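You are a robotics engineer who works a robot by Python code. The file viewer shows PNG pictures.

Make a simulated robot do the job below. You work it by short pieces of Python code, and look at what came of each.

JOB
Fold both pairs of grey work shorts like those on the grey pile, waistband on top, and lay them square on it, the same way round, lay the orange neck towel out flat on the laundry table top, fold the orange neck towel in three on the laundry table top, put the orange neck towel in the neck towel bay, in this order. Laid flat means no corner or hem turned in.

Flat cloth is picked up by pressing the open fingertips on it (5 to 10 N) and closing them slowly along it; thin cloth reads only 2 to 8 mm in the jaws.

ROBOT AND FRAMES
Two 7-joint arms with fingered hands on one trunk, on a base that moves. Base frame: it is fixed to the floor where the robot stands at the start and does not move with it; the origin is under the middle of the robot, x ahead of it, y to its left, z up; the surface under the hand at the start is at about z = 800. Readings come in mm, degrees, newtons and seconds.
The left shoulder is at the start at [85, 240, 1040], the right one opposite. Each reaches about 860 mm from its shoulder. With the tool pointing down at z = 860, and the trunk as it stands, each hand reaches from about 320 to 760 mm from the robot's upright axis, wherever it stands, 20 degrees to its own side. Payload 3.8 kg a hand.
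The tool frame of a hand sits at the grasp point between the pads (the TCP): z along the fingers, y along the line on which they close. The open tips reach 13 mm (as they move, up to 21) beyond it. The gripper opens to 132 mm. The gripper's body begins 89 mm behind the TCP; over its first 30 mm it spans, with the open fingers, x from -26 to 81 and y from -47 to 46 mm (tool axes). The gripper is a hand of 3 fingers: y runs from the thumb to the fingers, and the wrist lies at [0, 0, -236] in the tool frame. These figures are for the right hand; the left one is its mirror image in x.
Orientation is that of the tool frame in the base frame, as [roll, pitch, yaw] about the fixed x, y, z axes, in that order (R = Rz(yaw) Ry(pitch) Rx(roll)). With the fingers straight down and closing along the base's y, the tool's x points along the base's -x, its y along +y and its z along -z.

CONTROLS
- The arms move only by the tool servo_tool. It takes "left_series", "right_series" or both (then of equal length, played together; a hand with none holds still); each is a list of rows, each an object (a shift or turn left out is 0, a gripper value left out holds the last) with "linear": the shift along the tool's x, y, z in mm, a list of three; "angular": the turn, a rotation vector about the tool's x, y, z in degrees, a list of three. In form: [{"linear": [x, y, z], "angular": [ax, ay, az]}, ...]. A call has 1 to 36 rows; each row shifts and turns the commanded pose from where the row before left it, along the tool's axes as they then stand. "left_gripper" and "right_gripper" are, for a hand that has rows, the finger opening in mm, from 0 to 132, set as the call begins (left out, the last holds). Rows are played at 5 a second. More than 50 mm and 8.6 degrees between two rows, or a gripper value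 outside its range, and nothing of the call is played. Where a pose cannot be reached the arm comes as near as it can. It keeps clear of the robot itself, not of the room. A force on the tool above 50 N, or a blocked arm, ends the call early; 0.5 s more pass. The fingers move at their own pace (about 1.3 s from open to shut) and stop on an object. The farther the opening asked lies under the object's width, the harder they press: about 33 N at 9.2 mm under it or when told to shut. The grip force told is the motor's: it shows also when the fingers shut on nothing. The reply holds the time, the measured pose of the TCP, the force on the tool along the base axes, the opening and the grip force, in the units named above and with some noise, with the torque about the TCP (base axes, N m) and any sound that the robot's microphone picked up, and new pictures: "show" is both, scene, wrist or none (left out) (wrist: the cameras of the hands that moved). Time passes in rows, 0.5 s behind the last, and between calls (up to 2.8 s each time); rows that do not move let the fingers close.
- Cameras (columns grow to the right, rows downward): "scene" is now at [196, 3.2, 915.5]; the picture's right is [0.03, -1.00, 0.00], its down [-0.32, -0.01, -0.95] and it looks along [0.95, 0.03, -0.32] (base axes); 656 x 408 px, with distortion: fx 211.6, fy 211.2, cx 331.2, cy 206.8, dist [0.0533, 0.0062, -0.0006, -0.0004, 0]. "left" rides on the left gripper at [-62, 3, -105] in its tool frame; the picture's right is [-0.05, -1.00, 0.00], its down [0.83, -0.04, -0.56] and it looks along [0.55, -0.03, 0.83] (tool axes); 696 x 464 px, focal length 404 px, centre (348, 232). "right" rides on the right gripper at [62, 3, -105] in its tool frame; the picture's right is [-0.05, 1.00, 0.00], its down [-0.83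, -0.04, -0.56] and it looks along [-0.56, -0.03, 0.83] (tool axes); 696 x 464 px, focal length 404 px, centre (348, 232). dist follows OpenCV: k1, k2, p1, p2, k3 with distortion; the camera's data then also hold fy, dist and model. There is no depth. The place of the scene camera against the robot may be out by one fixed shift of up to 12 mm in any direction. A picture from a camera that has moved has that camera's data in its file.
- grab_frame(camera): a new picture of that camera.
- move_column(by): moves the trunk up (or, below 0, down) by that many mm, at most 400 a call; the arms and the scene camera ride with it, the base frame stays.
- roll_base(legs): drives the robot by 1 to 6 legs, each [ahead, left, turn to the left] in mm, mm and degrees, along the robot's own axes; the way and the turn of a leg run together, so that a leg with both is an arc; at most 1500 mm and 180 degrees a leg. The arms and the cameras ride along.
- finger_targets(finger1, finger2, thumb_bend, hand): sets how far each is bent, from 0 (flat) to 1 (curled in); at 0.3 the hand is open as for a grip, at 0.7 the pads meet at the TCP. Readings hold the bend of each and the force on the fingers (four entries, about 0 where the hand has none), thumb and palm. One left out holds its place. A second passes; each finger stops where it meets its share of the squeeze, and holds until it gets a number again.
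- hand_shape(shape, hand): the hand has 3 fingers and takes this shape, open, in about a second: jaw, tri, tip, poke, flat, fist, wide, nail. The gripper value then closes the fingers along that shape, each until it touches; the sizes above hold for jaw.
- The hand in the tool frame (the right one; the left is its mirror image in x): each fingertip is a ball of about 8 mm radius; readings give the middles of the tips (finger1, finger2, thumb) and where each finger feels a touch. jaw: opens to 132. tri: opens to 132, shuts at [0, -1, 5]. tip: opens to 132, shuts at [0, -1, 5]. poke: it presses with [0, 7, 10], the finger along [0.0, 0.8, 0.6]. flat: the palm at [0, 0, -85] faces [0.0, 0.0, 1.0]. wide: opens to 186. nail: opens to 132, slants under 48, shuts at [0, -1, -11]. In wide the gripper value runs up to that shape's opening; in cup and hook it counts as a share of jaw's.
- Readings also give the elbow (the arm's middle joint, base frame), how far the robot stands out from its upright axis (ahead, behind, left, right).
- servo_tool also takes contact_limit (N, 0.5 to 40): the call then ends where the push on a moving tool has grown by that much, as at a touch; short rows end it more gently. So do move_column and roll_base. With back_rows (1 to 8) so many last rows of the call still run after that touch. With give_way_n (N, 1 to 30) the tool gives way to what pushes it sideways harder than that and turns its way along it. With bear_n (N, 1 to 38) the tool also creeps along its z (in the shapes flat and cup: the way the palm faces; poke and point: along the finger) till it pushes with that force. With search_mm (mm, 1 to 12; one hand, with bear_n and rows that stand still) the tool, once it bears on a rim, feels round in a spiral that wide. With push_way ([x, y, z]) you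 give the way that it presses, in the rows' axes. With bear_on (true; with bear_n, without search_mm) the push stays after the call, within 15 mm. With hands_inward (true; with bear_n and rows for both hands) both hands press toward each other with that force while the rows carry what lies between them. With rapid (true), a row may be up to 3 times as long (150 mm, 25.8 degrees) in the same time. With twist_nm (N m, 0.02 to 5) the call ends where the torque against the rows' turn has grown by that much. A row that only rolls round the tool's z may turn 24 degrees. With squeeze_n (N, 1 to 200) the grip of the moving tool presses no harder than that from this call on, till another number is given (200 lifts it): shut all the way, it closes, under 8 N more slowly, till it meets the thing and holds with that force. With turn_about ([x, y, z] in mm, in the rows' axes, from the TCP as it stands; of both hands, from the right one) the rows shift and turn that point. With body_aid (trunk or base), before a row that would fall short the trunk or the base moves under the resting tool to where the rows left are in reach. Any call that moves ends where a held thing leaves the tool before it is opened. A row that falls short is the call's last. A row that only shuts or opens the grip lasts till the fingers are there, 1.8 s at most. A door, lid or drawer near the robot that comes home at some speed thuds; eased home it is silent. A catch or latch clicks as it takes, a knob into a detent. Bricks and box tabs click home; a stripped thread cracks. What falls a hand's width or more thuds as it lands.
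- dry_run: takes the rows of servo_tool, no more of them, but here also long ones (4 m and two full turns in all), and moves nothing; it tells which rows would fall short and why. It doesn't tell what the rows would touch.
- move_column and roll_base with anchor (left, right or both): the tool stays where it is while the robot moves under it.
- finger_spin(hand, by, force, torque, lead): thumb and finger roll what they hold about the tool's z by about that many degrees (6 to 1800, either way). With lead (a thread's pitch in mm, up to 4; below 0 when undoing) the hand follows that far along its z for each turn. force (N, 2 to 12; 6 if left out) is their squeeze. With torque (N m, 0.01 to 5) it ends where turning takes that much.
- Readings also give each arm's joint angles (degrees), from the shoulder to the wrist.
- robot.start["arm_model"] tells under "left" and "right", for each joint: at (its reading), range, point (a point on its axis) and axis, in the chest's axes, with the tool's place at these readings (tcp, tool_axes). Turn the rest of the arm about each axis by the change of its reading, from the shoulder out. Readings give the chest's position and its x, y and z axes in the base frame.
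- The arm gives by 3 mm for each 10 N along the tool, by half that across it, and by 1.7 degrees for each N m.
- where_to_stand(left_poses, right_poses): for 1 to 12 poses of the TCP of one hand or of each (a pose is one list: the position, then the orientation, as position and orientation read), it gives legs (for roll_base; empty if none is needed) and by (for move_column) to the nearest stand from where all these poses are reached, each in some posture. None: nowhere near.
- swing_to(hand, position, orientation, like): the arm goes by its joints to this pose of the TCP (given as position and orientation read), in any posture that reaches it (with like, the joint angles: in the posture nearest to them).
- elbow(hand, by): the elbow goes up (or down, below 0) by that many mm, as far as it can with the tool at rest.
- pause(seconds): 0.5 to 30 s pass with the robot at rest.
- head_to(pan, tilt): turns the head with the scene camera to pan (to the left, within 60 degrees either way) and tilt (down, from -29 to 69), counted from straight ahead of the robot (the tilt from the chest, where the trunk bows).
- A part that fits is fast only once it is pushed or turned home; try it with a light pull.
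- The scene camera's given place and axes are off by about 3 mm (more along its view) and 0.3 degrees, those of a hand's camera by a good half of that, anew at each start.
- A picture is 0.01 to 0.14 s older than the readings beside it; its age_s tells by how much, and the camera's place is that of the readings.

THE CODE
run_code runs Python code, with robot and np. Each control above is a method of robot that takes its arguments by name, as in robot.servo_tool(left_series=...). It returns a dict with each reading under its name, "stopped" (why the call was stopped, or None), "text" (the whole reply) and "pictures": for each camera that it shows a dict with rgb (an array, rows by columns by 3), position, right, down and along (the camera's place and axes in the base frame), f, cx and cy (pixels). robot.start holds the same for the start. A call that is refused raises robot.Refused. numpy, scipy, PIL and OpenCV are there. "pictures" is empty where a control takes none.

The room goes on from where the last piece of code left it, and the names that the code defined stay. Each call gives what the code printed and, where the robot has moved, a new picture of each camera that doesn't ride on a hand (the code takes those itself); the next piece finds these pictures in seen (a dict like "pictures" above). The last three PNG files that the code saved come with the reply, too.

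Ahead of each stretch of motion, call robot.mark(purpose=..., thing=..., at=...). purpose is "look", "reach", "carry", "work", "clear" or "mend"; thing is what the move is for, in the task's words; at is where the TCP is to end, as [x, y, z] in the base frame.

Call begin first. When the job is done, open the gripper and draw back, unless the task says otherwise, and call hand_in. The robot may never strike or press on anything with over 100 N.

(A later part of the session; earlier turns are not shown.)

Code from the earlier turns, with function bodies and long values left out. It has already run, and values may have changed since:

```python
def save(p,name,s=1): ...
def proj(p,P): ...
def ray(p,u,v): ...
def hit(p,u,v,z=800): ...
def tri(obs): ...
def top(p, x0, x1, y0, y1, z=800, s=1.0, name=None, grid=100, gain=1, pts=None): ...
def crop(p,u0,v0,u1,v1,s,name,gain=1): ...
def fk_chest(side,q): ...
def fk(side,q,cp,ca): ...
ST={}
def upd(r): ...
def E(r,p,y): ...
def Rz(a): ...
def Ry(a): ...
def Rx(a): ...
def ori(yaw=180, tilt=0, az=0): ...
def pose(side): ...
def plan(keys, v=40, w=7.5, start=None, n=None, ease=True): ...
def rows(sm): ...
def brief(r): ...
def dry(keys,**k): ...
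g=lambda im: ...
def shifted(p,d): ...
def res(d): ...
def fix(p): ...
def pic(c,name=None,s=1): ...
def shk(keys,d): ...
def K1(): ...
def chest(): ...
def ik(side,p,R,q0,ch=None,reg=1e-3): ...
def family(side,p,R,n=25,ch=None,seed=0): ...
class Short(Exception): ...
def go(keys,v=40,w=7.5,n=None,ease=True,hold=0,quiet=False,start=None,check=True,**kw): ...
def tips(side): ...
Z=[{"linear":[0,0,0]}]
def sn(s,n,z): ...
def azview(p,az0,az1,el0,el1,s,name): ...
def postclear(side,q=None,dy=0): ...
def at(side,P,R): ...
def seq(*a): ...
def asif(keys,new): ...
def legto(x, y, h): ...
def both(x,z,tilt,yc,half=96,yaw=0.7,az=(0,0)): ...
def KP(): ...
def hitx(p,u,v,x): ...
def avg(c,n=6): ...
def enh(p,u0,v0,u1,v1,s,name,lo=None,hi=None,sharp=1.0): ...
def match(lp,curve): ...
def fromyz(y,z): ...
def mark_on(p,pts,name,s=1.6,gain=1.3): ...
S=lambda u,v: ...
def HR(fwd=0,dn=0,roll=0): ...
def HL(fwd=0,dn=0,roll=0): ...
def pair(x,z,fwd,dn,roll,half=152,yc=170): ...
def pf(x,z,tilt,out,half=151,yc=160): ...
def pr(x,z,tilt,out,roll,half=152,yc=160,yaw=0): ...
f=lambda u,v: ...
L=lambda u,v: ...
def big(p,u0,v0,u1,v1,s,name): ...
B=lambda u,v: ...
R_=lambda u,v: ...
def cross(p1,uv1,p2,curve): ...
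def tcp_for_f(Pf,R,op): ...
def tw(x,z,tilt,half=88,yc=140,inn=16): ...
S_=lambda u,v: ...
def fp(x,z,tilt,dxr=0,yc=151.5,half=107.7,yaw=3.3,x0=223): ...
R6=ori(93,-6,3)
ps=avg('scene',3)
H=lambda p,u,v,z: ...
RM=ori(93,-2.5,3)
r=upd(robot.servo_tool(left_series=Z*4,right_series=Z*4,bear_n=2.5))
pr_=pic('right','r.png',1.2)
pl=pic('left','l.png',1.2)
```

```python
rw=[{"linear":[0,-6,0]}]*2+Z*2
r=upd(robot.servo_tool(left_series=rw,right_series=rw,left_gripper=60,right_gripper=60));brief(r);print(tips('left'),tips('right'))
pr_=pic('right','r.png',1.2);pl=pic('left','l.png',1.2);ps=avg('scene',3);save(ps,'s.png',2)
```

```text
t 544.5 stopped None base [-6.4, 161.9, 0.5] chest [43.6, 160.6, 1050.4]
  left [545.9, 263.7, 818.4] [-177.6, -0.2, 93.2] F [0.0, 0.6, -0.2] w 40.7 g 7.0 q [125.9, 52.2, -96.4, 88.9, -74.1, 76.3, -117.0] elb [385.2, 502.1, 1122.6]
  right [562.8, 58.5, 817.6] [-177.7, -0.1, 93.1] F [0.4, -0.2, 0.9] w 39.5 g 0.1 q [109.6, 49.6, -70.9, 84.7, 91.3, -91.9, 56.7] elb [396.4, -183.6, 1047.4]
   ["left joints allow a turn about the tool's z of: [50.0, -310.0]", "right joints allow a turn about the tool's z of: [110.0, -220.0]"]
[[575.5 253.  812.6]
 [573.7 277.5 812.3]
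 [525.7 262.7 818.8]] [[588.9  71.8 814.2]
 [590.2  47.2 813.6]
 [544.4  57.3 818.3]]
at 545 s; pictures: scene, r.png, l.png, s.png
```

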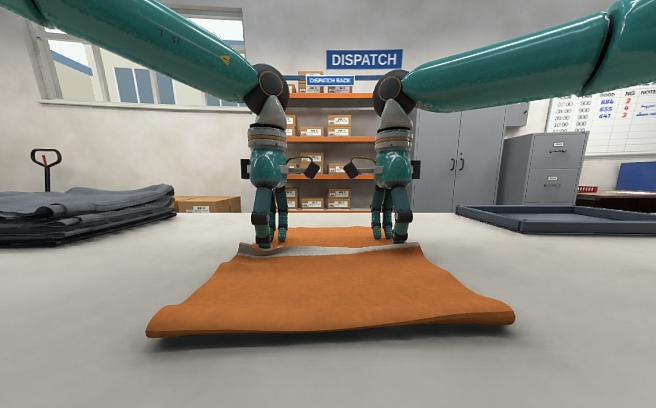

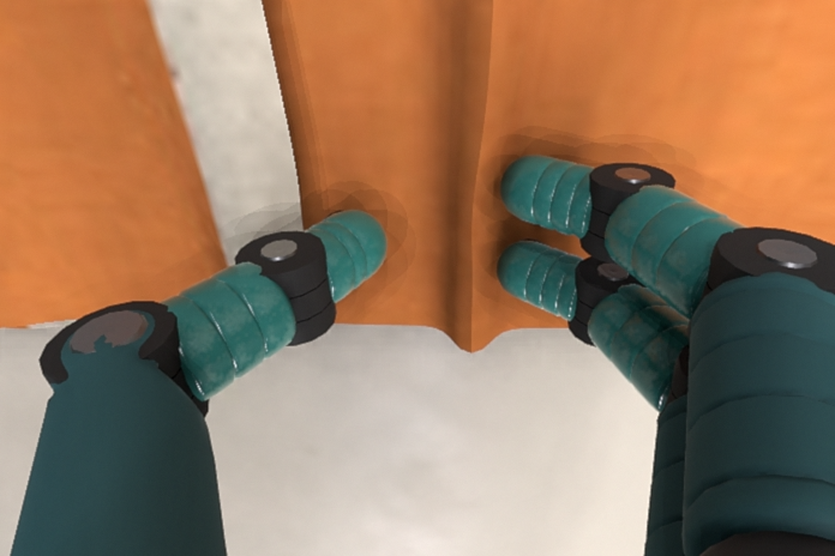

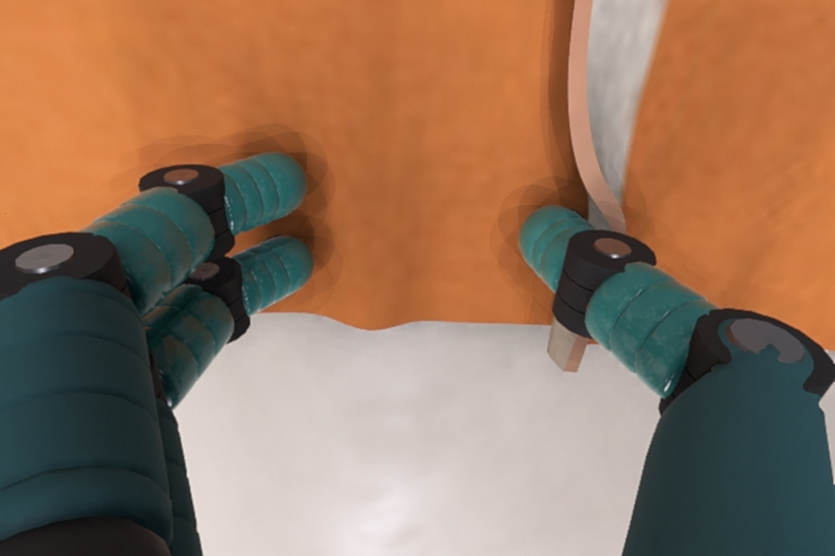

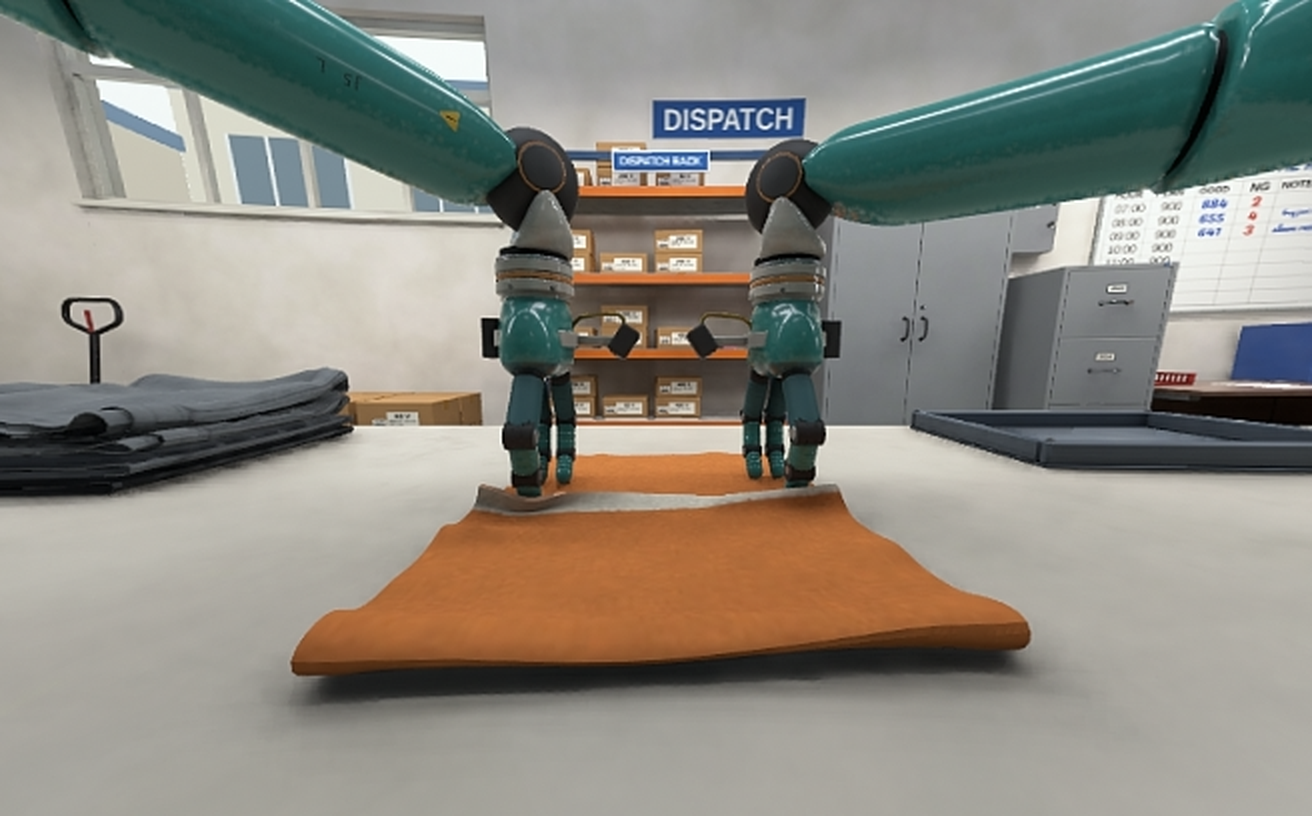

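```python
print(r['text'])
r=upd(robot.pause(seconds=0.5));brief(r);print(tips('left'),tips('right'));print({k_:v for k_,v in ST.items() if 'touch' in k_ or 'bend' in k_ or 'finger forces' in k_})
pr_=pic('right','r.png',1.2);pl=pic('left','l.png',1.2)
```

```text
time: 544.5
left_position: [545.9, 263.7, 818.4]
left_orientation: [-177.6, -0.2, 93.2]
left_ft_force: [0.0, 0.6, -0.2]
left_mean force: [0.05, -0.29, 0.67]
left_torque: [-0.01, -0.04, 0.02]
left_grip_width: 40.7
left_finger_force: 7.0
left_shape: jaw
left_bend: [0.58, 0.58, 0.6]
left_finger forces: [0.1, 0.1, 0.0, 0.0, 0.1, 0.1]
left_fingertips: [[-12.4, 29.2, 4.5], [12.2, 28.8, 4.9], [0.1, -20.2, 0.4]]
left_joint angles: [125.9, 52.2, -96.4, 88.9, -74.1, 76.3, -117.0]
left_elbow: [385.2, 502.1, 1122.6]
right_position: [562.8, 58.5, 817.6]
right_orientation: [-177.7, -0.1, 93.1]
right_ft_force: [0.4, -0.2, 0.9]
right_mean force: [-0.11, 0.21, 1.92]
right_torque: [-0.04, 0.0, 0.0]
right_grip_width: 39.5
right_finger_force: 0.1
right_shape: jaw
right_bend: [0.59, 0.59, 0.6]
right_finger forces: [0.0, 0.0, 0.0, 0.1, 0.0, 0.0]
right_fingertips: [[11.9, 26.9, 2.3], [-12.8, 26.9, 2.9], [-0.2, -18.5, 0.0]]
right_joint angles: [109.6, 49.6, -70.9, 84.7, 91.3, -91.9, 56.7]
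right_elbow: [396.4, -183.6, 1047.4]
left joints allow a turn about the tool's z of: [50.0, -310.0]
right joints allow a turn about the tool's z of: [110.0, -220.0]
trunk travel left (down, up): [-350.0, 131.0]
robot x, y, heading: [-6.4, 161.9, 0.5]
stands out: [633.0, 280.0, 414.0, 412.0]
chest position: [43.6, 160.6, 1050.4]
chest axes: [[0.8742, 0.0045, -0.4855], [-0.0051, 1.0, 0.0], [0.4855, 0.0025, 0.8742]]
head pan, tilt: [-0.1, 8.0]
t 545.9 stopped None base [-6.4, 161.9, 0.5] chest [43.3, 160.6, 1050.4]
  left [545.6, 263.6, 818.9] [-177.7, -0.2, 93.2] F [-0.1, -1.2, 2.1] w 61.1 g 0.0 q [126.0, 52.2, -96.4, 89.0, -74.1, 76.3, -117.0] elb [388.0, 502.5, 1124.6]
  right [561.9, 58.4, 818.4] [-177.8, -0.1, 93.1] F [0.5, 0.9, 3.3] w 61.2 g 0.1 q [109.7, 49.6, -70.9, 84.8, 91.3, -91.9, 56.8] elb [396.4, -183.6, 1047.4]
[[584.4 254.2 812.3]
 [583.4 278.2 812.5]
 [507.2 261.4 816.9]] [[600.   72.5 811.7]
 [602.1  49.1 811.9]
 [523.   56.4 815.9]]
{'left_bend': [0.51, 0.51, 0.51], 'left_finger forces': [0.1, 0.0, 0.1, 0.0, 0.0, 0.0], 'right_bend': [0.51, 0.51, 0.52], 'right_finger forces': [0.1, 0.0, 0.0, 0.1, 0.0, 0.1], 'left_touch': [None, [16.7, 9.0, 14.8], None], 'right_touch': [None, [-15.9, 6.0, 15.9], None]}
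at 546 s; pictures: scene, r.png, l.png
```

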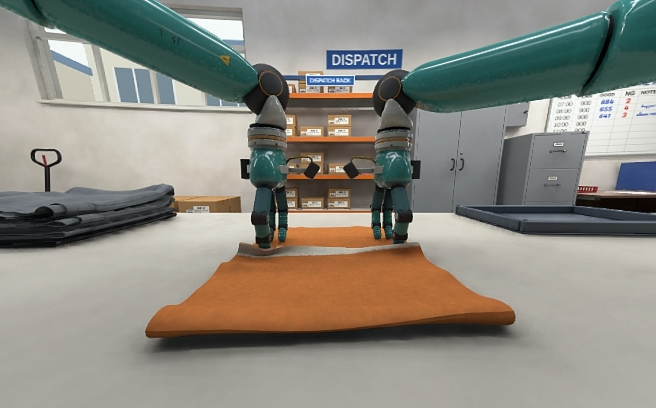

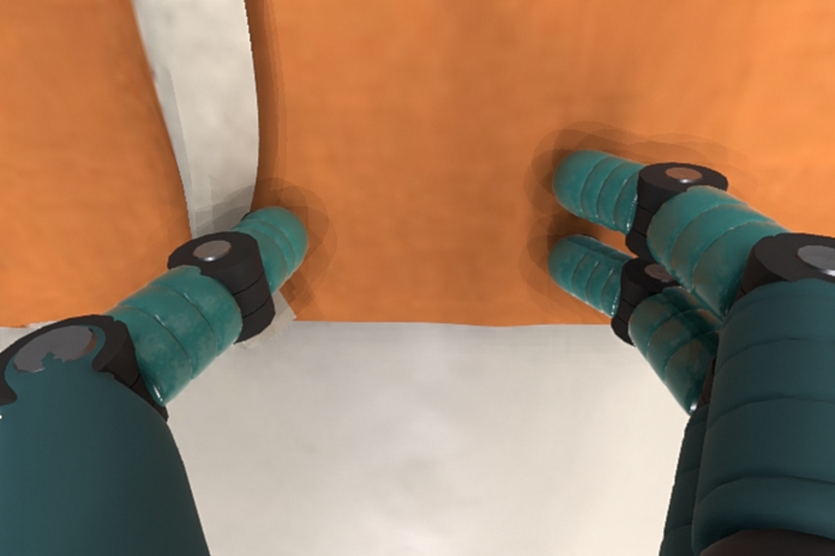

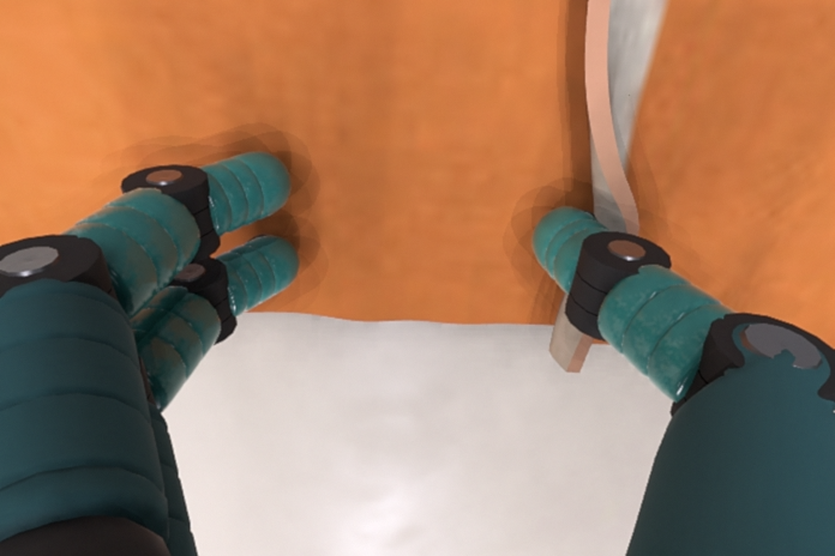

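```python
robot.mark(purpose='reach',thing='far corners of the orange neck towel',at=[678,165,818])
RF=ori(92.3,0,2.3)
k={'left':[([560,264,838],RM),([620,270,858],RF),([671,273,840],RF)],'right':[([576,58,838],RM),([632,57,858],RF),([682,56,840],RF)]}
r=go(k,v=22,hold=1);print(tips('left'),tips('right'))
pr_=pic('right','r.png',1.2);pl=pic('left','l.png',1.2);ps=avg('scene',3);save(ps,'s.png',2)
```

```text
t 548.1 stopped None base [-6.5, 162.0, 0.5] chest [43.4, 160.6, 1050.4]
  left [672.2, 274.2, 837.2] [-179.5, 0.2, 92.1] F [0.1, -0.5, -0.4] w 60.3 g 0.0 q [123.5, 35.6, -92.7, 44.3, -72.7, 84.8, -144.4] elb [410.3, 417.2, 1091.9]
  right [681.3, 56.9, 837.5] [-179.6, 0.2, 92.5] F [0.2, -0.8, -0.4] w 59.8 g 0.1 q [116.9, 31.4, -70.9, 37.7, 87.4, -93.3, 29.5] elb [414.4, -74.7, 1062.2]
   ["left joints allow a turn about the tool's z of: [20.0, -330.0]", "right joints allow a turn about the tool's z of: [140.0, -200.0]"]
[[710.9 263.5 831.6]
 [709.3 287.7 831.9]
 [633.8 272.7 834. ]] [[718.7  70.5 831.8]
 [719.9  46.6 832.9]
 [642.5  55.3 833.8]]
at 548 s; pictures: scene, r.png, l.png, s.png
```

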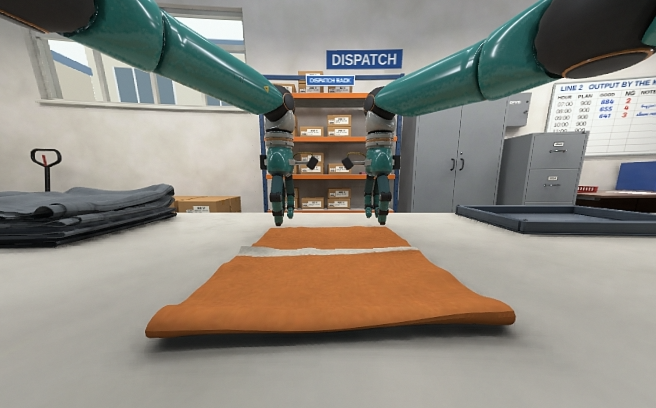

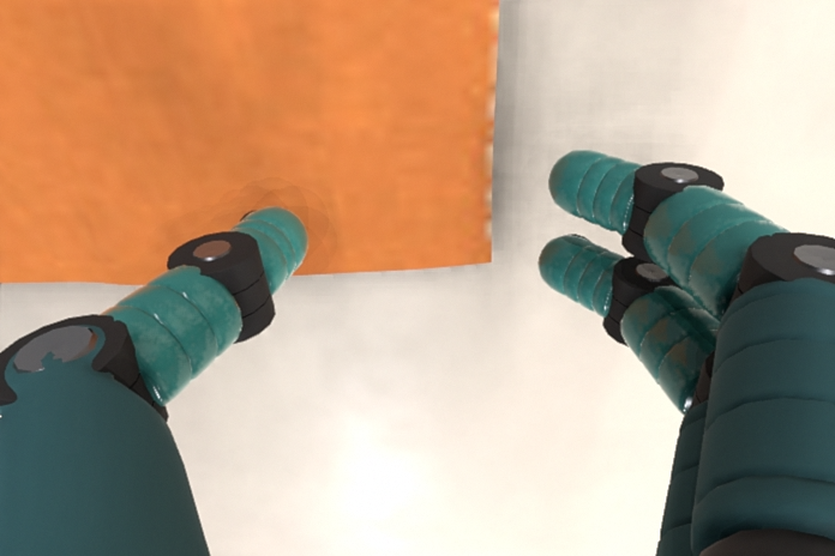

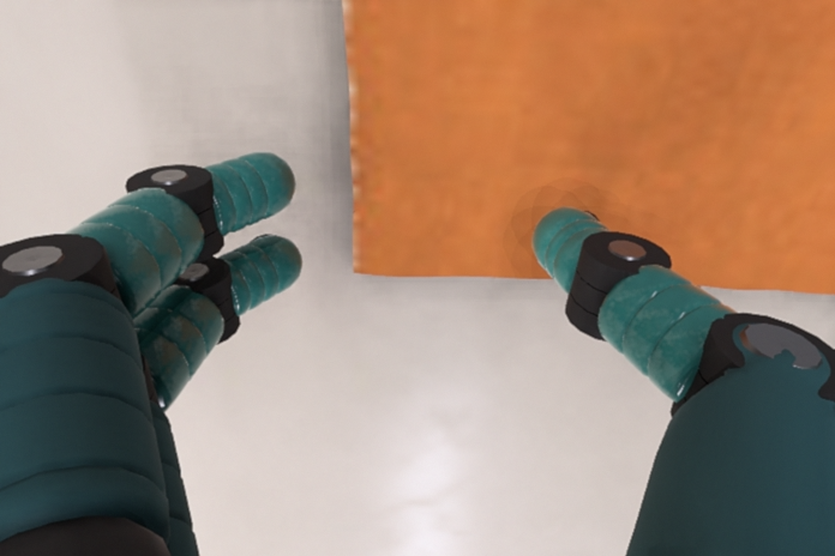

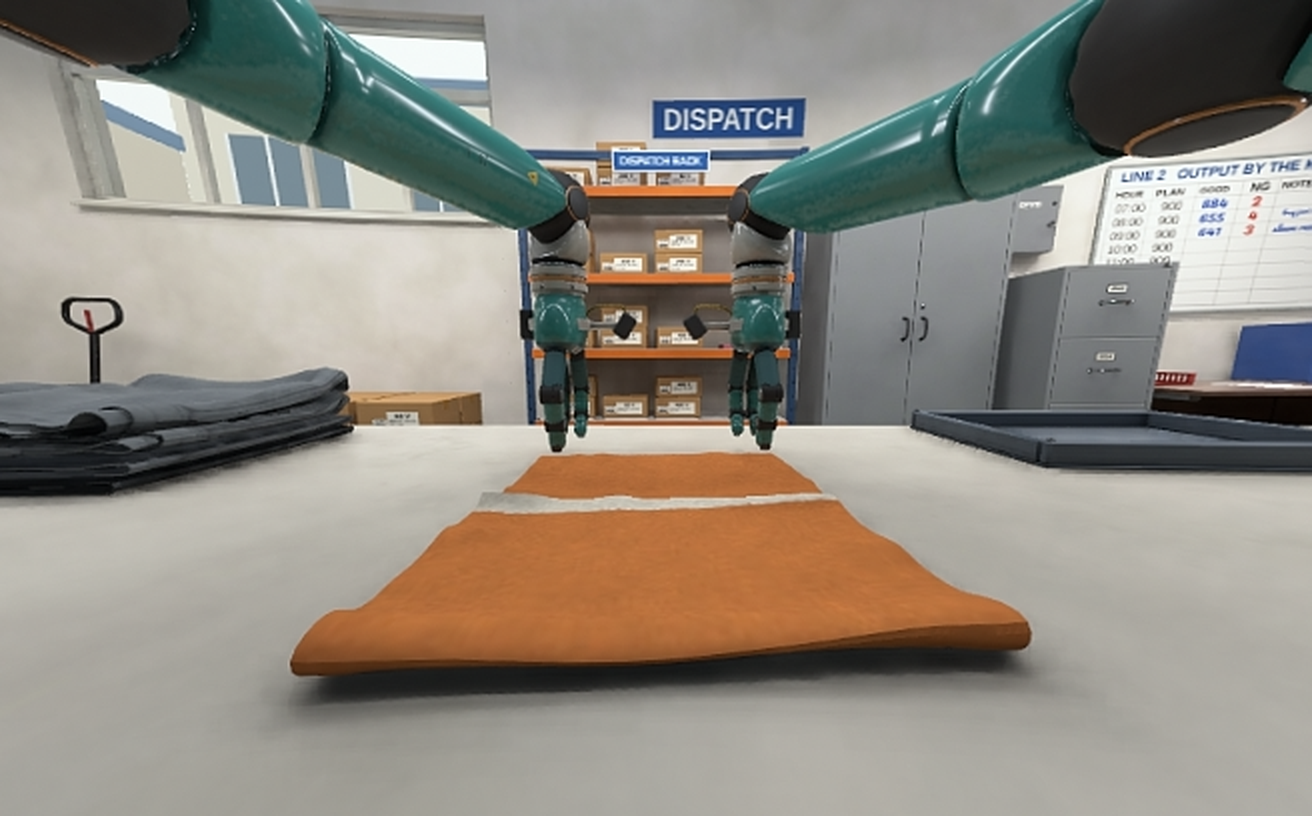

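```python
print(H(pr_,491,262,806),H(pr_,494,130,806),H(pl,354,272,806),H(pl,351,130,806))
er=hit(pr_,493/1.2,200/1.2,806);el=hit(pl,353/1.2,200/1.2,806);print(er,el)
r=go({'left':[([el[0]-19,274,816.5],RF)],'right':[([er[0]-19,55,816.5],RF)]},v=9,hold=2,left_gripper=44,right_gripper=44);print(tips('left'),tips('right'))
rw=[{"linear":[0,-2,0]}]*5+Z*2
r=upd(robot.servo_tool(left_series=rw,right_series=rw,left_gripper=0,right_gripper=0,bear_n=3,squeeze_n=200));brief(r);print(tips('left'),tips('right'))
pr_=pic('right','r.png',1.2);pl=pic('left','l.png',1.2)
```

```text
[705.0, 30.0] [703.0, 74.0] [690.0, 300.0] [691.0, 253.0]
[703.98806773  52.64103294 806.        ] [690.30954983 274.33731371 806.        ]
t 549.7 stopped None base [-6.4, 161.9, 0.5] chest [43.5, 160.6, 1050.4]
  left [670.8, 272.3, 818.2] [179.9, 0.2, 92.1] F [0.0, 0.1, 1.0] w 43.1 g 0.1 q [121.9, 35.8, -93.0, 46.0, -73.7, 82.3, -143.2] elb [409.7, 420.3, 1086.3]
  right [686.4, 53.7, 817.0] [179.9, -0.2, 91.9] F [0.0, -0.5, -0.1] w 42.7 g 0.1 q [115.1, 30.8, -70.6, 36.9, 86.5, -90.9, 29.3] elb [415.0, -76.9, 1050.3]
   ["left joints allow a turn about the tool's z of: [30.0, -320.0]", "right joints allow a turn about the tool's z of: [140.0, -200.0]"]
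[[701.3 260.7 812.2]
 [700.1 285.6 812.6]
 [640.6 271.1 813.6]] [[715.8  66.  810.6]
 [716.5  42.3 811.1]
 [655.   52.8 812.6]]
t 551.6 stopped None base [-6.4, 161.9, 0.5] chest [43.3, 160.6, 1050.4]
  left [660.9, 271.8, 817.5] [179.7, 0.4, 92.2] F [1.9, -1.7, 4.5] w 0.0 g 22.3 q [122.1, 38.1, -93.1, 51.4, -74.0, 81.3, -140.2] elb [409.2, 429.0, 1086.8]
  right [674.2, 52.8, 817.9] [179.8, -0.3, 91.9] F [-1.1, 0.7, 2.8] w 0.2 g 29.4 q [113.9, 33.9, -70.2, 43.9, 86.5, -91.2, 33.1] elb [415.5, -91.0, 1048.5]
   ["left joints allow a turn about the tool's z of: [30.0, -320.0]", "right joints allow a turn about the tool's z of: [140.0, -200.0]"]
[[665.4 259.6 810.5]
 [665.  284.6 812. ]
 [646.5 271.2 812.5]] [[678.6  64.6 812.3]
 [679.   41.1 812.5]
 [661.9  52.5 812.5]]
at 552 s; pictures: scene, r.png, l.png
```

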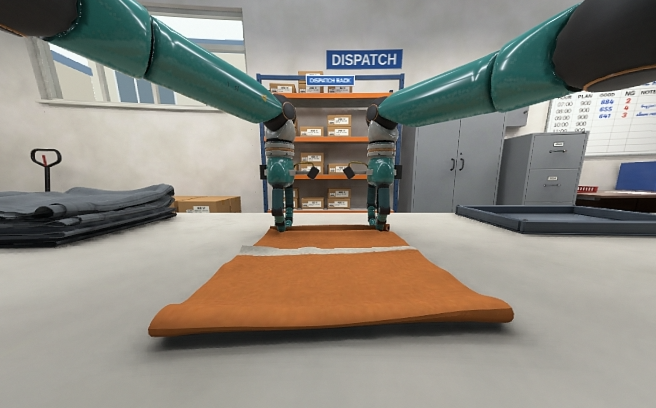

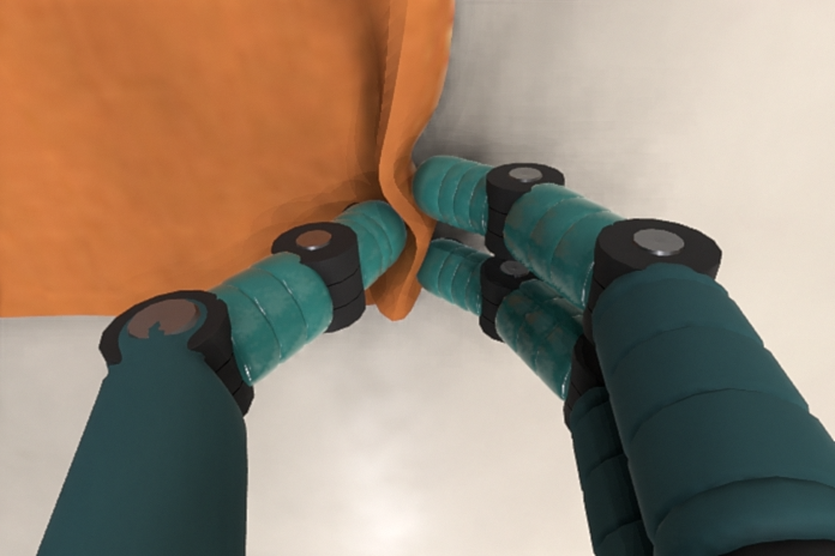

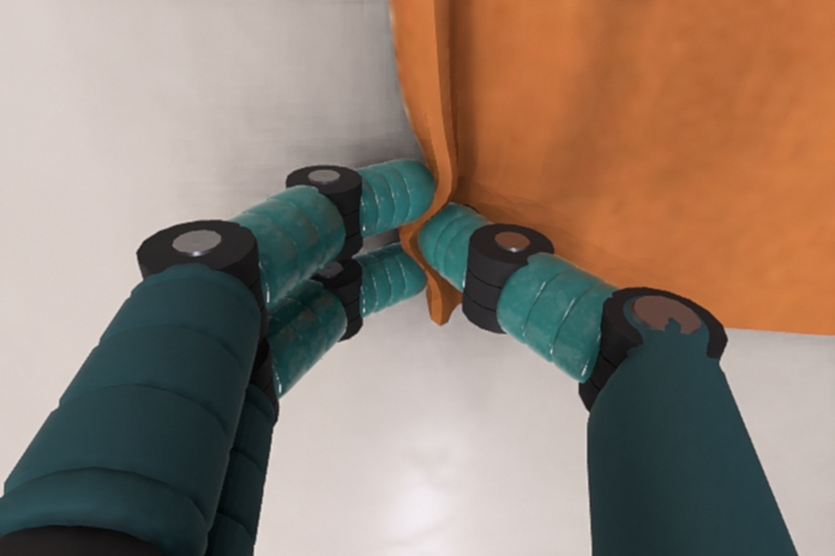

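```python
def f2(x,z,tilt=0,yaw=2.3):
    R=ori(90+yaw,tilt,yaw);dy=(x-667)*np.tan(np.radians(1.8))
    return {'left':([x-7,272+dy,z],R),'right':([x+7,53+dy,z],R)}
robot.mark(purpose='work',thing='orange neck towel, last third',at=[417,155,830])
r=go(seq(f2(667,822)),n=1,hold=1,ease=False,left_gripper=0,right_gripper=0,quiet=True)
r=go(seq(f2(628,864),f2(562,916,3),f2(502,918,6),f2(455,876,10),f2(430,852,12)),v=22,hold=1)
pr_=pic('right','r.png',1.2);pl=pic('left','l.png',1.2);ps=avg('scene',3);save(ps,'s.png',2)
```

```text
t 556.4 stopped None base [-6.4, 162.0, 0.5] chest [43.7, 159.5, 1051.3]
  left [422.8, 264.6, 853.5] [168.4, -0.2, 92.5] F [0.1, -0.8, 0.3] w 0.0 g 32.8 q [133.0, 63.4, -94.7, 129.9, -90.4, 74.2, -83.0] elb [352.7, 548.5, 1165.4]
  right [435.8, 46.4, 852.9] [168.3, -0.1, 92.6] F [-1.1, -0.2, 0.5] w 0.2 g 33.3 q [106.6, 63.5, -64.8, 128.7, 82.9, -92.2, 86.9] elb [359.9, -254.6, 1066.7]
   ["left joints allow a turn about the tool's z of: [90.0, -250.0]", "right joints allow a turn about the tool's z of: [80.0, -260.0]"]
at 556 s; pictures: scene, r.png, l.png, s.png
```

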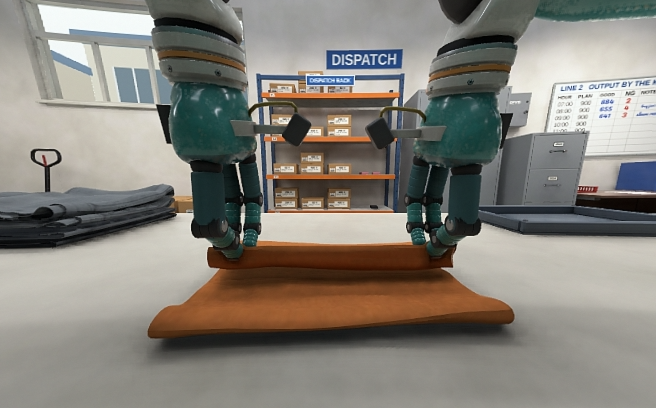

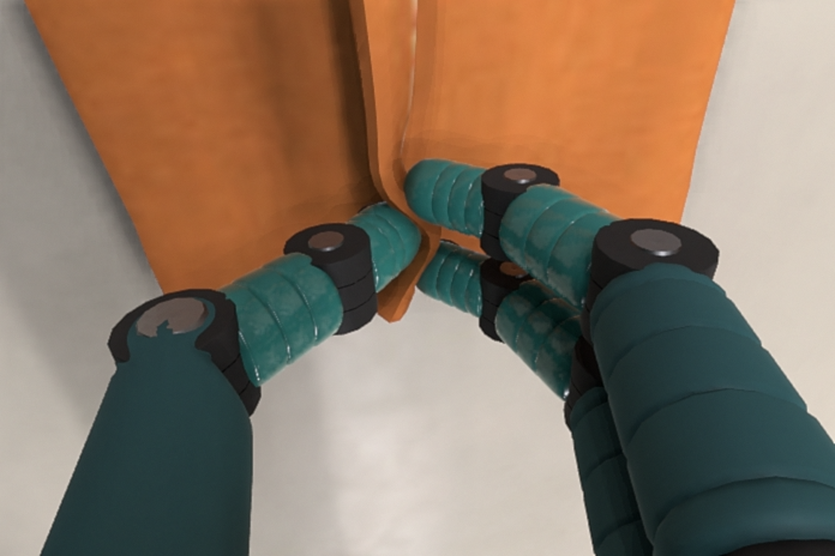

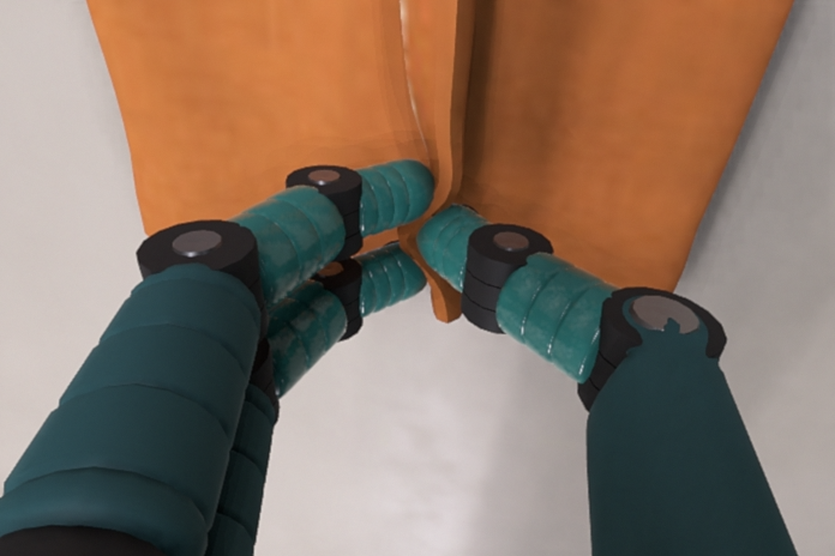

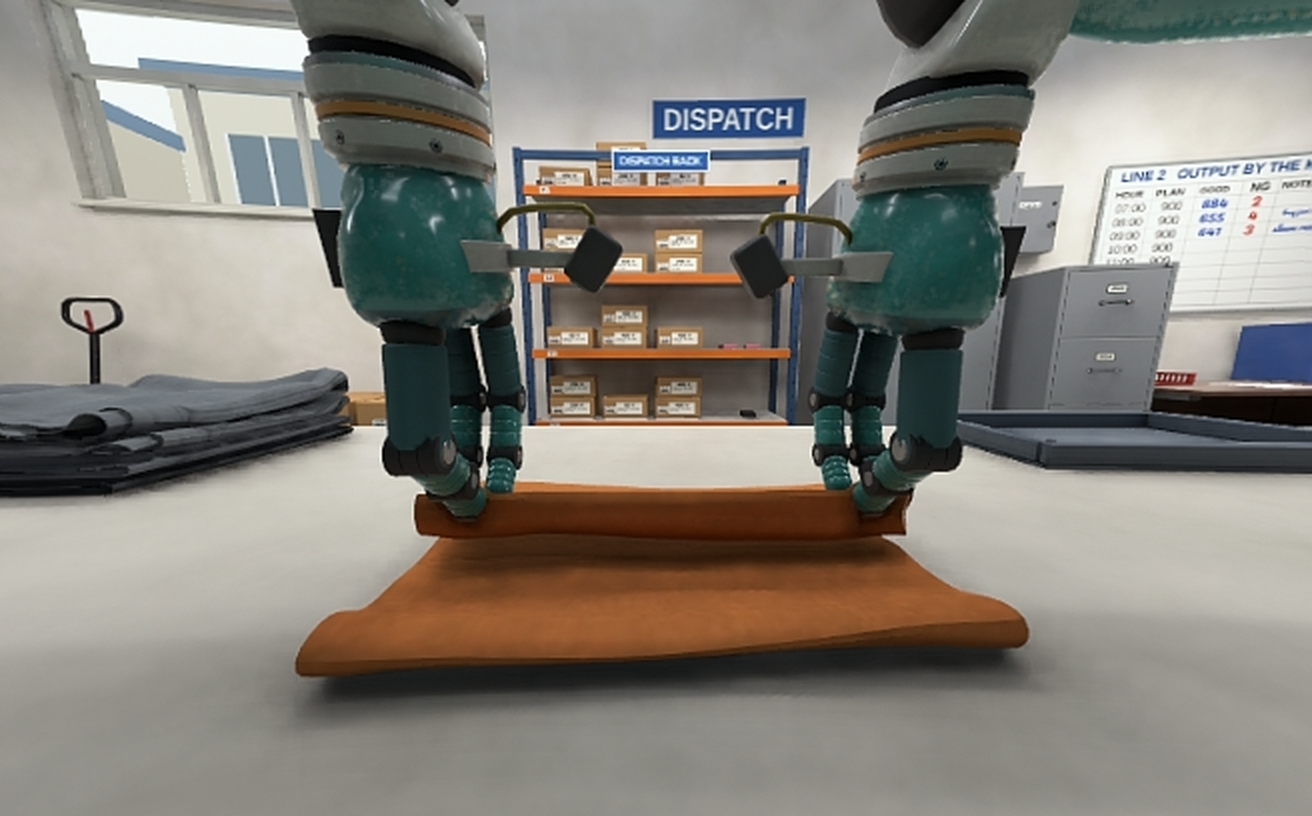

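```python
print('R near',H(pr_,25,2,813),H(pr_,160,287,813),'far',H(pr_,733,2,818),H(pr_,682,218,818))
print('L near',H(pl,794,2,811),H(pl,678,285,811),'far',H(pl,88,2,818),H(pl,146,228,818))
print(tri([(pl,678/1.2,288/1.2),(ps,297/2,662/2)]),tri([(pr_,162/1.2,290/1.2),(ps,1028/2,630/2)]))
top(pr_,320,600,-20,140,815,3,'tr.png',grid=50);top(pl,320,600,180,340,815,3,'tl.png',grid=50);
```

```text
R near [355.0, 98.0] [361.0, 19.0] far [537.0, 95.0] [543.0, 26.0]
L near [347.0, 205.0] [343.0, 285.0] far [532.0, 225.0] [532.0, 299.0]
(array([341.16641936, 289.95983415, 814.57376854]), [array([ 1.3, 12.7]), array([7.7, 2. ])]) (array([361.72757347,  17.46085908, 814.88578599]), [array([-0.6,  2.7]), array([-1.5,  0.4])])
at 556 s; pictures: tr.png, tl.png
```

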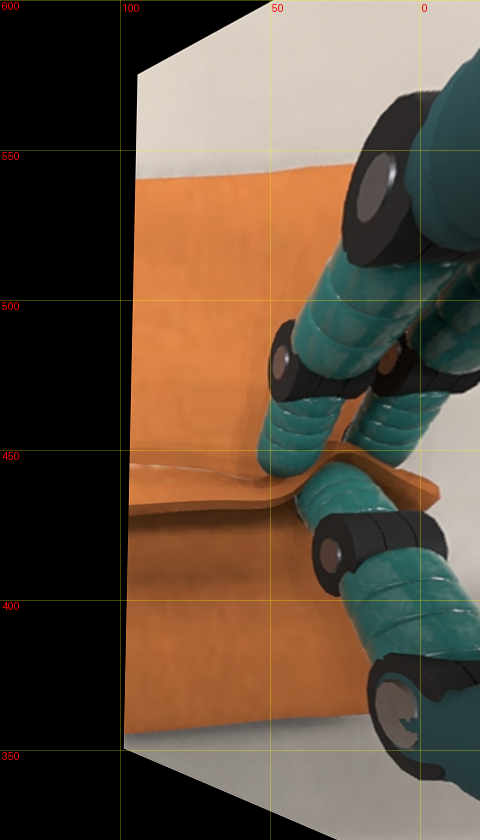

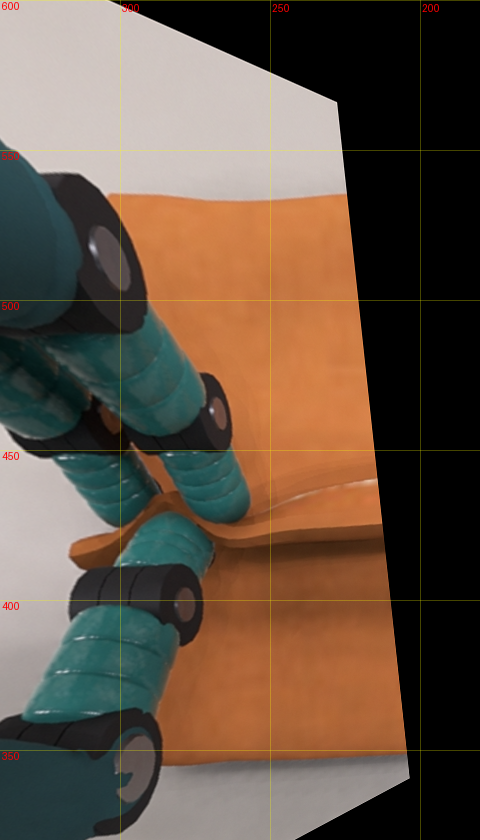

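```python
r=go(seq(f2(420,833,6)),v=12,quiet=True)
robot.mark(purpose='clear',thing='orange neck towel',at=[345,155,890])
r=go(seq(f2(408,832,0),f2(375,832,-4),f2(342,836,-4),f2(340,875,-2)),v=12,left_gripper=44,right_gripper=44,hold=1)
pr_=pic('right','r.png',1.2);pl=pic('left','l.png',1.2);ps=avg('scene',3);save(ps,'s.png',2)
```

```text
t 560.7 stopped None base [-6.4, 161.9, 0.5] chest [44.1, 160.5, 1048.0]
  left [332.2, 262.7, 873.0] [-177.9, -0.1, 92.1] F [0.7, -0.4, 0.1] w 44.3 g 0.0 q [135.7, 65.0, -90.9, 135.9, -72.3, 74.7, -82.5] elb [341.7, 554.4, 1180.7]
  right [346.8, 41.7, 874.3] [-177.9, -0.1, 92.3] F [0.3, -0.1, 0.3] w 44.9 g 0.1 q [108.9, 64.6, -60.8, 134.7, 102.4, -95.0, 93.9] elb [358.4, -255.2, 1079.9]
   ["left joints allow a turn about the tool's z of: [90.0, -270.0]", "right joints allow a turn about the tool's z of: [80.0, -270.0]"]
at 561 s; pictures: scene, r.png, l.png, s.png
```

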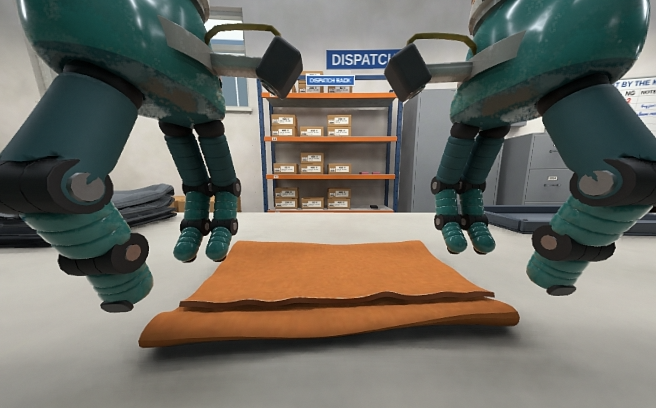

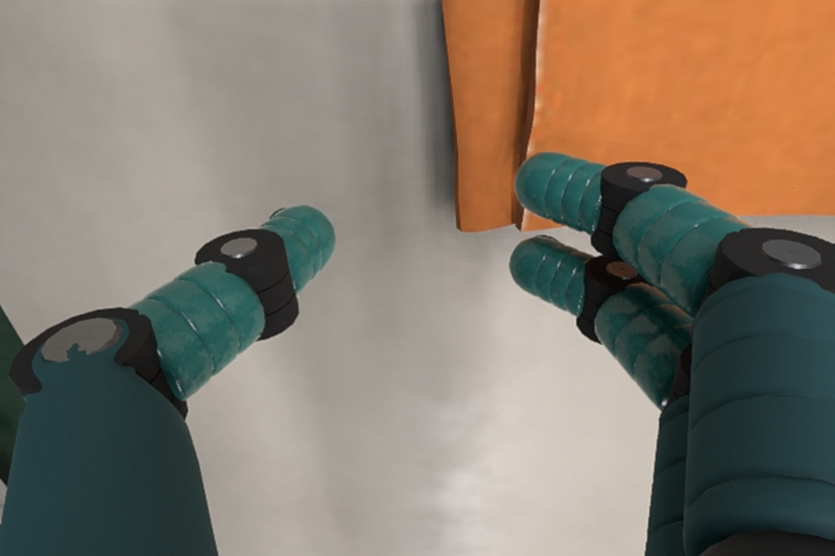

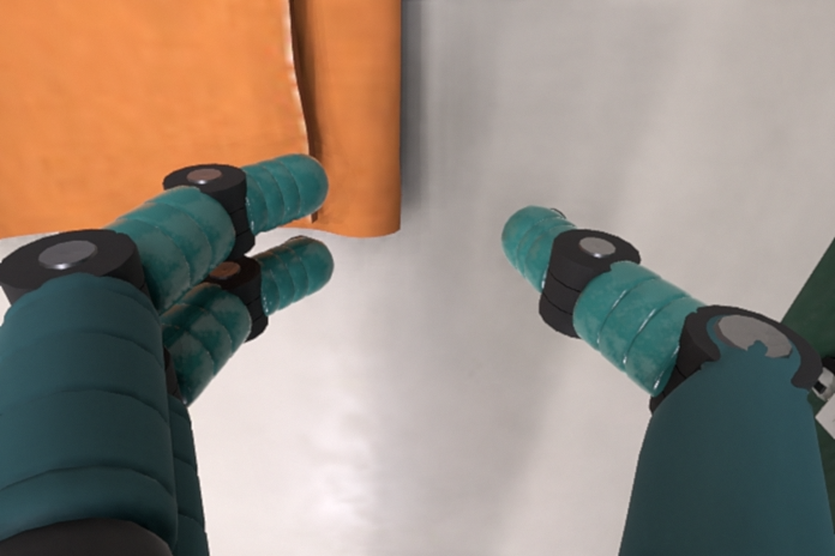

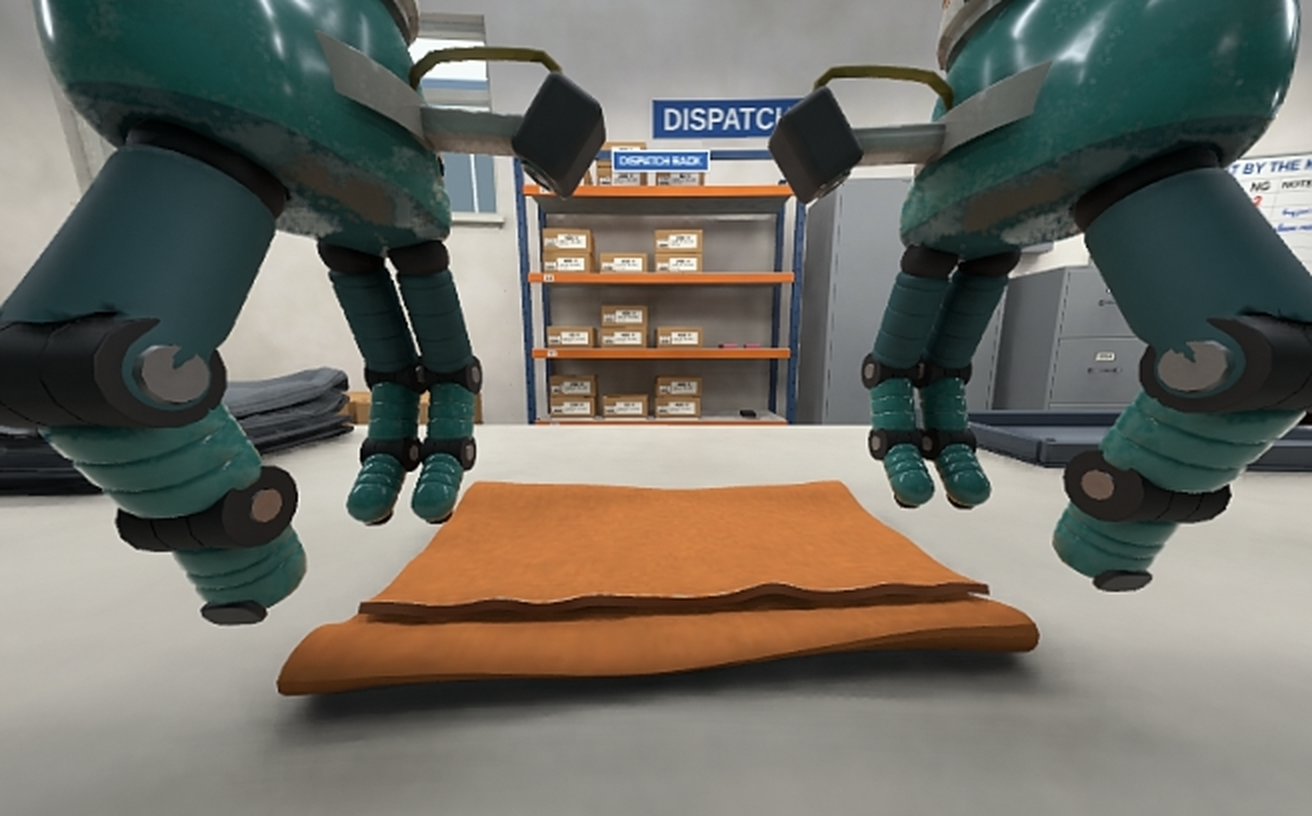

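```python
r=upd(robot.pause(seconds=1.5))
pr_=avg('right',3);pl=avg('left',3);ps=avg('scene',4)
print('R bulge',H(pr_,458,230,813),H(pr_,452,110,813),H(pr_,441,2,811),'top edge',H(pr_,523,229,822),H(pr_,535,110,822))
print('L bulge',H(pl,400,230,811),H(pl,401,110,811),H(pl,401,2,811),'top edge',H(pl,313,221,820),H(pl,300,110,820))
print(tri([(pr_,523/1.2,229/1.2),(ps,988/2,585/2)]),tri([(pl,313/1.2,221/1.2),(ps,360/2,604/2)]))
print('far',hit(ps,475/2,482/2,826),hit(ps,838/2,481/2,826))
big(ps,100,210,560,360,2.8,'a.png')
```

```text
R bulge [361.0, 12.0] [358.0, 58.0] [354.0, 89.0] top edge [385.0, 18.0] [384.0, 60.0]
L bulge [333.0, 289.0] [336.0, 244.0] [338.0, 212.0] top edge [365.0, 283.0] [368.0, 244.0]
(array([384.78634561,  15.42911459, 819.43138105]), [array([-0.9,  1.5]), array([-1.1,  0. ])]) (array([363.90665713, 285.71968458, 821.64045524]), [array([2.9, 7.4]), array([4.9, 0.4])])
far [519.39855611 311.65634552 826.        ] [522.83924203  25.86974431 826.        ]
at 562 s; pictures: scene, a.png
```

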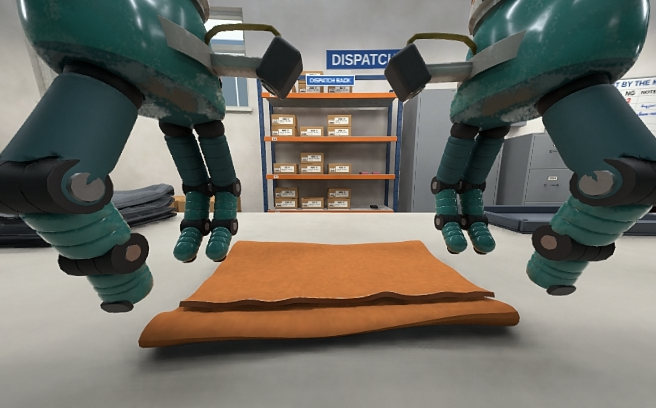

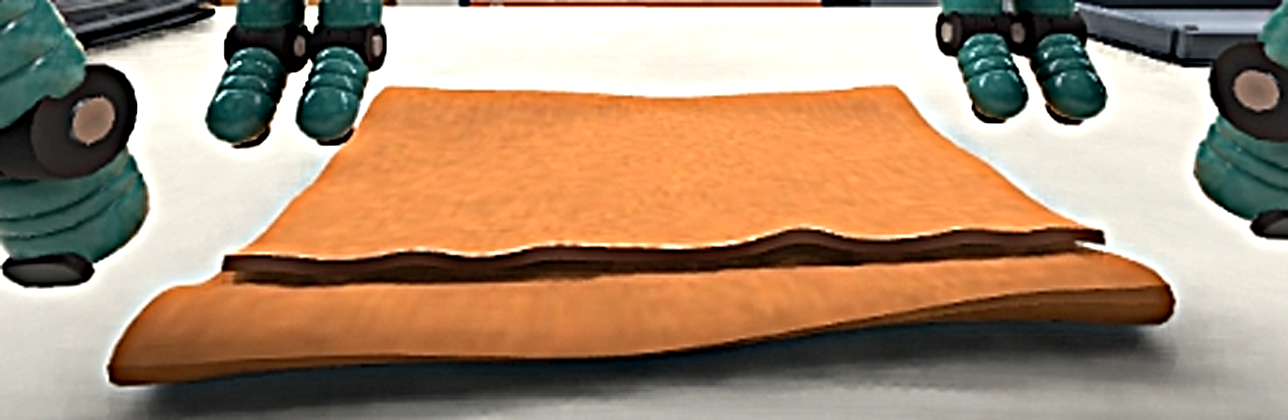

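```python
robot.mark(purpose='reach',thing='folded orange neck towel',at=[374,152,819])
RP=ori(95,4,5)
r=go({'left':[([358,259,850],RP),([362,258,818],RP)],'right':[([381,46,850],RP),([386,47,818],RP)]},v=14,left_gripper=60,right_gripper=60,hold=2);print(tips('left'),tips('right'))
rw=[{"linear":[0,2,0]}]*6+Z*2
r=upd(robot.servo_tool(left_series=rw,right_series=rw,left_gripper=0,right_gripper=0,bear_n=3.5,squeeze_n=200));brief(r);print(tips('left'),tips('right'))
pr_=pic('right','r.png',1.2);pl=pic('left','l.png',1.2);ps=avg('scene',3);save(ps,'s.png',2)
```

```text
t 564.0 stopped None base [-6.5, 161.9, 0.5] chest [43.5, 159.6, 1050.6]
  left [362.1, 258.1, 820.3] [175.8, 0.0, 94.9] F [0.1, -0.3, 3.5] w 60.1 g 0.0 q [130.7, 60.4, -96.6, 135.2, -88.8, 71.3, -74.0] elb [361.9, 539.0, 1154.4]
  right [387.1, 47.6, 820.8] [176.2, 0.3, 94.9] F [-0.5, -0.5, 4.3] w 59.7 g 0.1 q [103.0, 62.0, -66.0, 132.4, 86.2, -92.0, 88.7] elb [362.0, -249.5, 1045.1]
   ["left joints allow a turn about the tool's z of: [90.0, -240.0]", "right joints allow a turn about the tool's z of: [80.0, -260.0]"]
[[401.2 250.1 817.9]
 [399.5 273.8 818.5]
 [323.5 255.2 813.1]] [[423.9  62.8 817.4]
 [426.2  39.1 819.5]
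 [349.   43.6 814.5]]
t 566.1 stopped None base [-6.4, 161.9, 0.5] chest [43.6, 159.7, 1050.5]
  left [376.2, 258.5, 821.6] [175.6, -0.1, 94.9] F [1.6, -0.3, 4.5] w 12.3 g 0.1 q [130.4, 60.9, -96.4, 133.0, -88.2, 71.5, -76.8] elb [361.7, 540.4, 1155.6]
  right [399.6, 47.8, 821.3] [176.0, 0.3, 95.0] F [1.3, -0.3, 5.5] w 11.2 g 0.0 q [103.3, 61.7, -65.8, 129.9, 86.3, -92.1, 86.6] elb [359.6, -251.3, 1046.5]
   ["left joints allow a turn about the tool's z of: [90.0, -250.0]", "right joints allow a turn about the tool's z of: [80.0, -260.0]"]
[[395.8 248.1 816.1]
 [394.4 272.5 818.2]
 [364.  256.8 815.8]] [[416.9  61.4 816.6]
 [421.5  37.6 816. ]
 [386.9  46.8 815.5]]
at 567 s; pictures: scene, r.png, l.png, s.png
```

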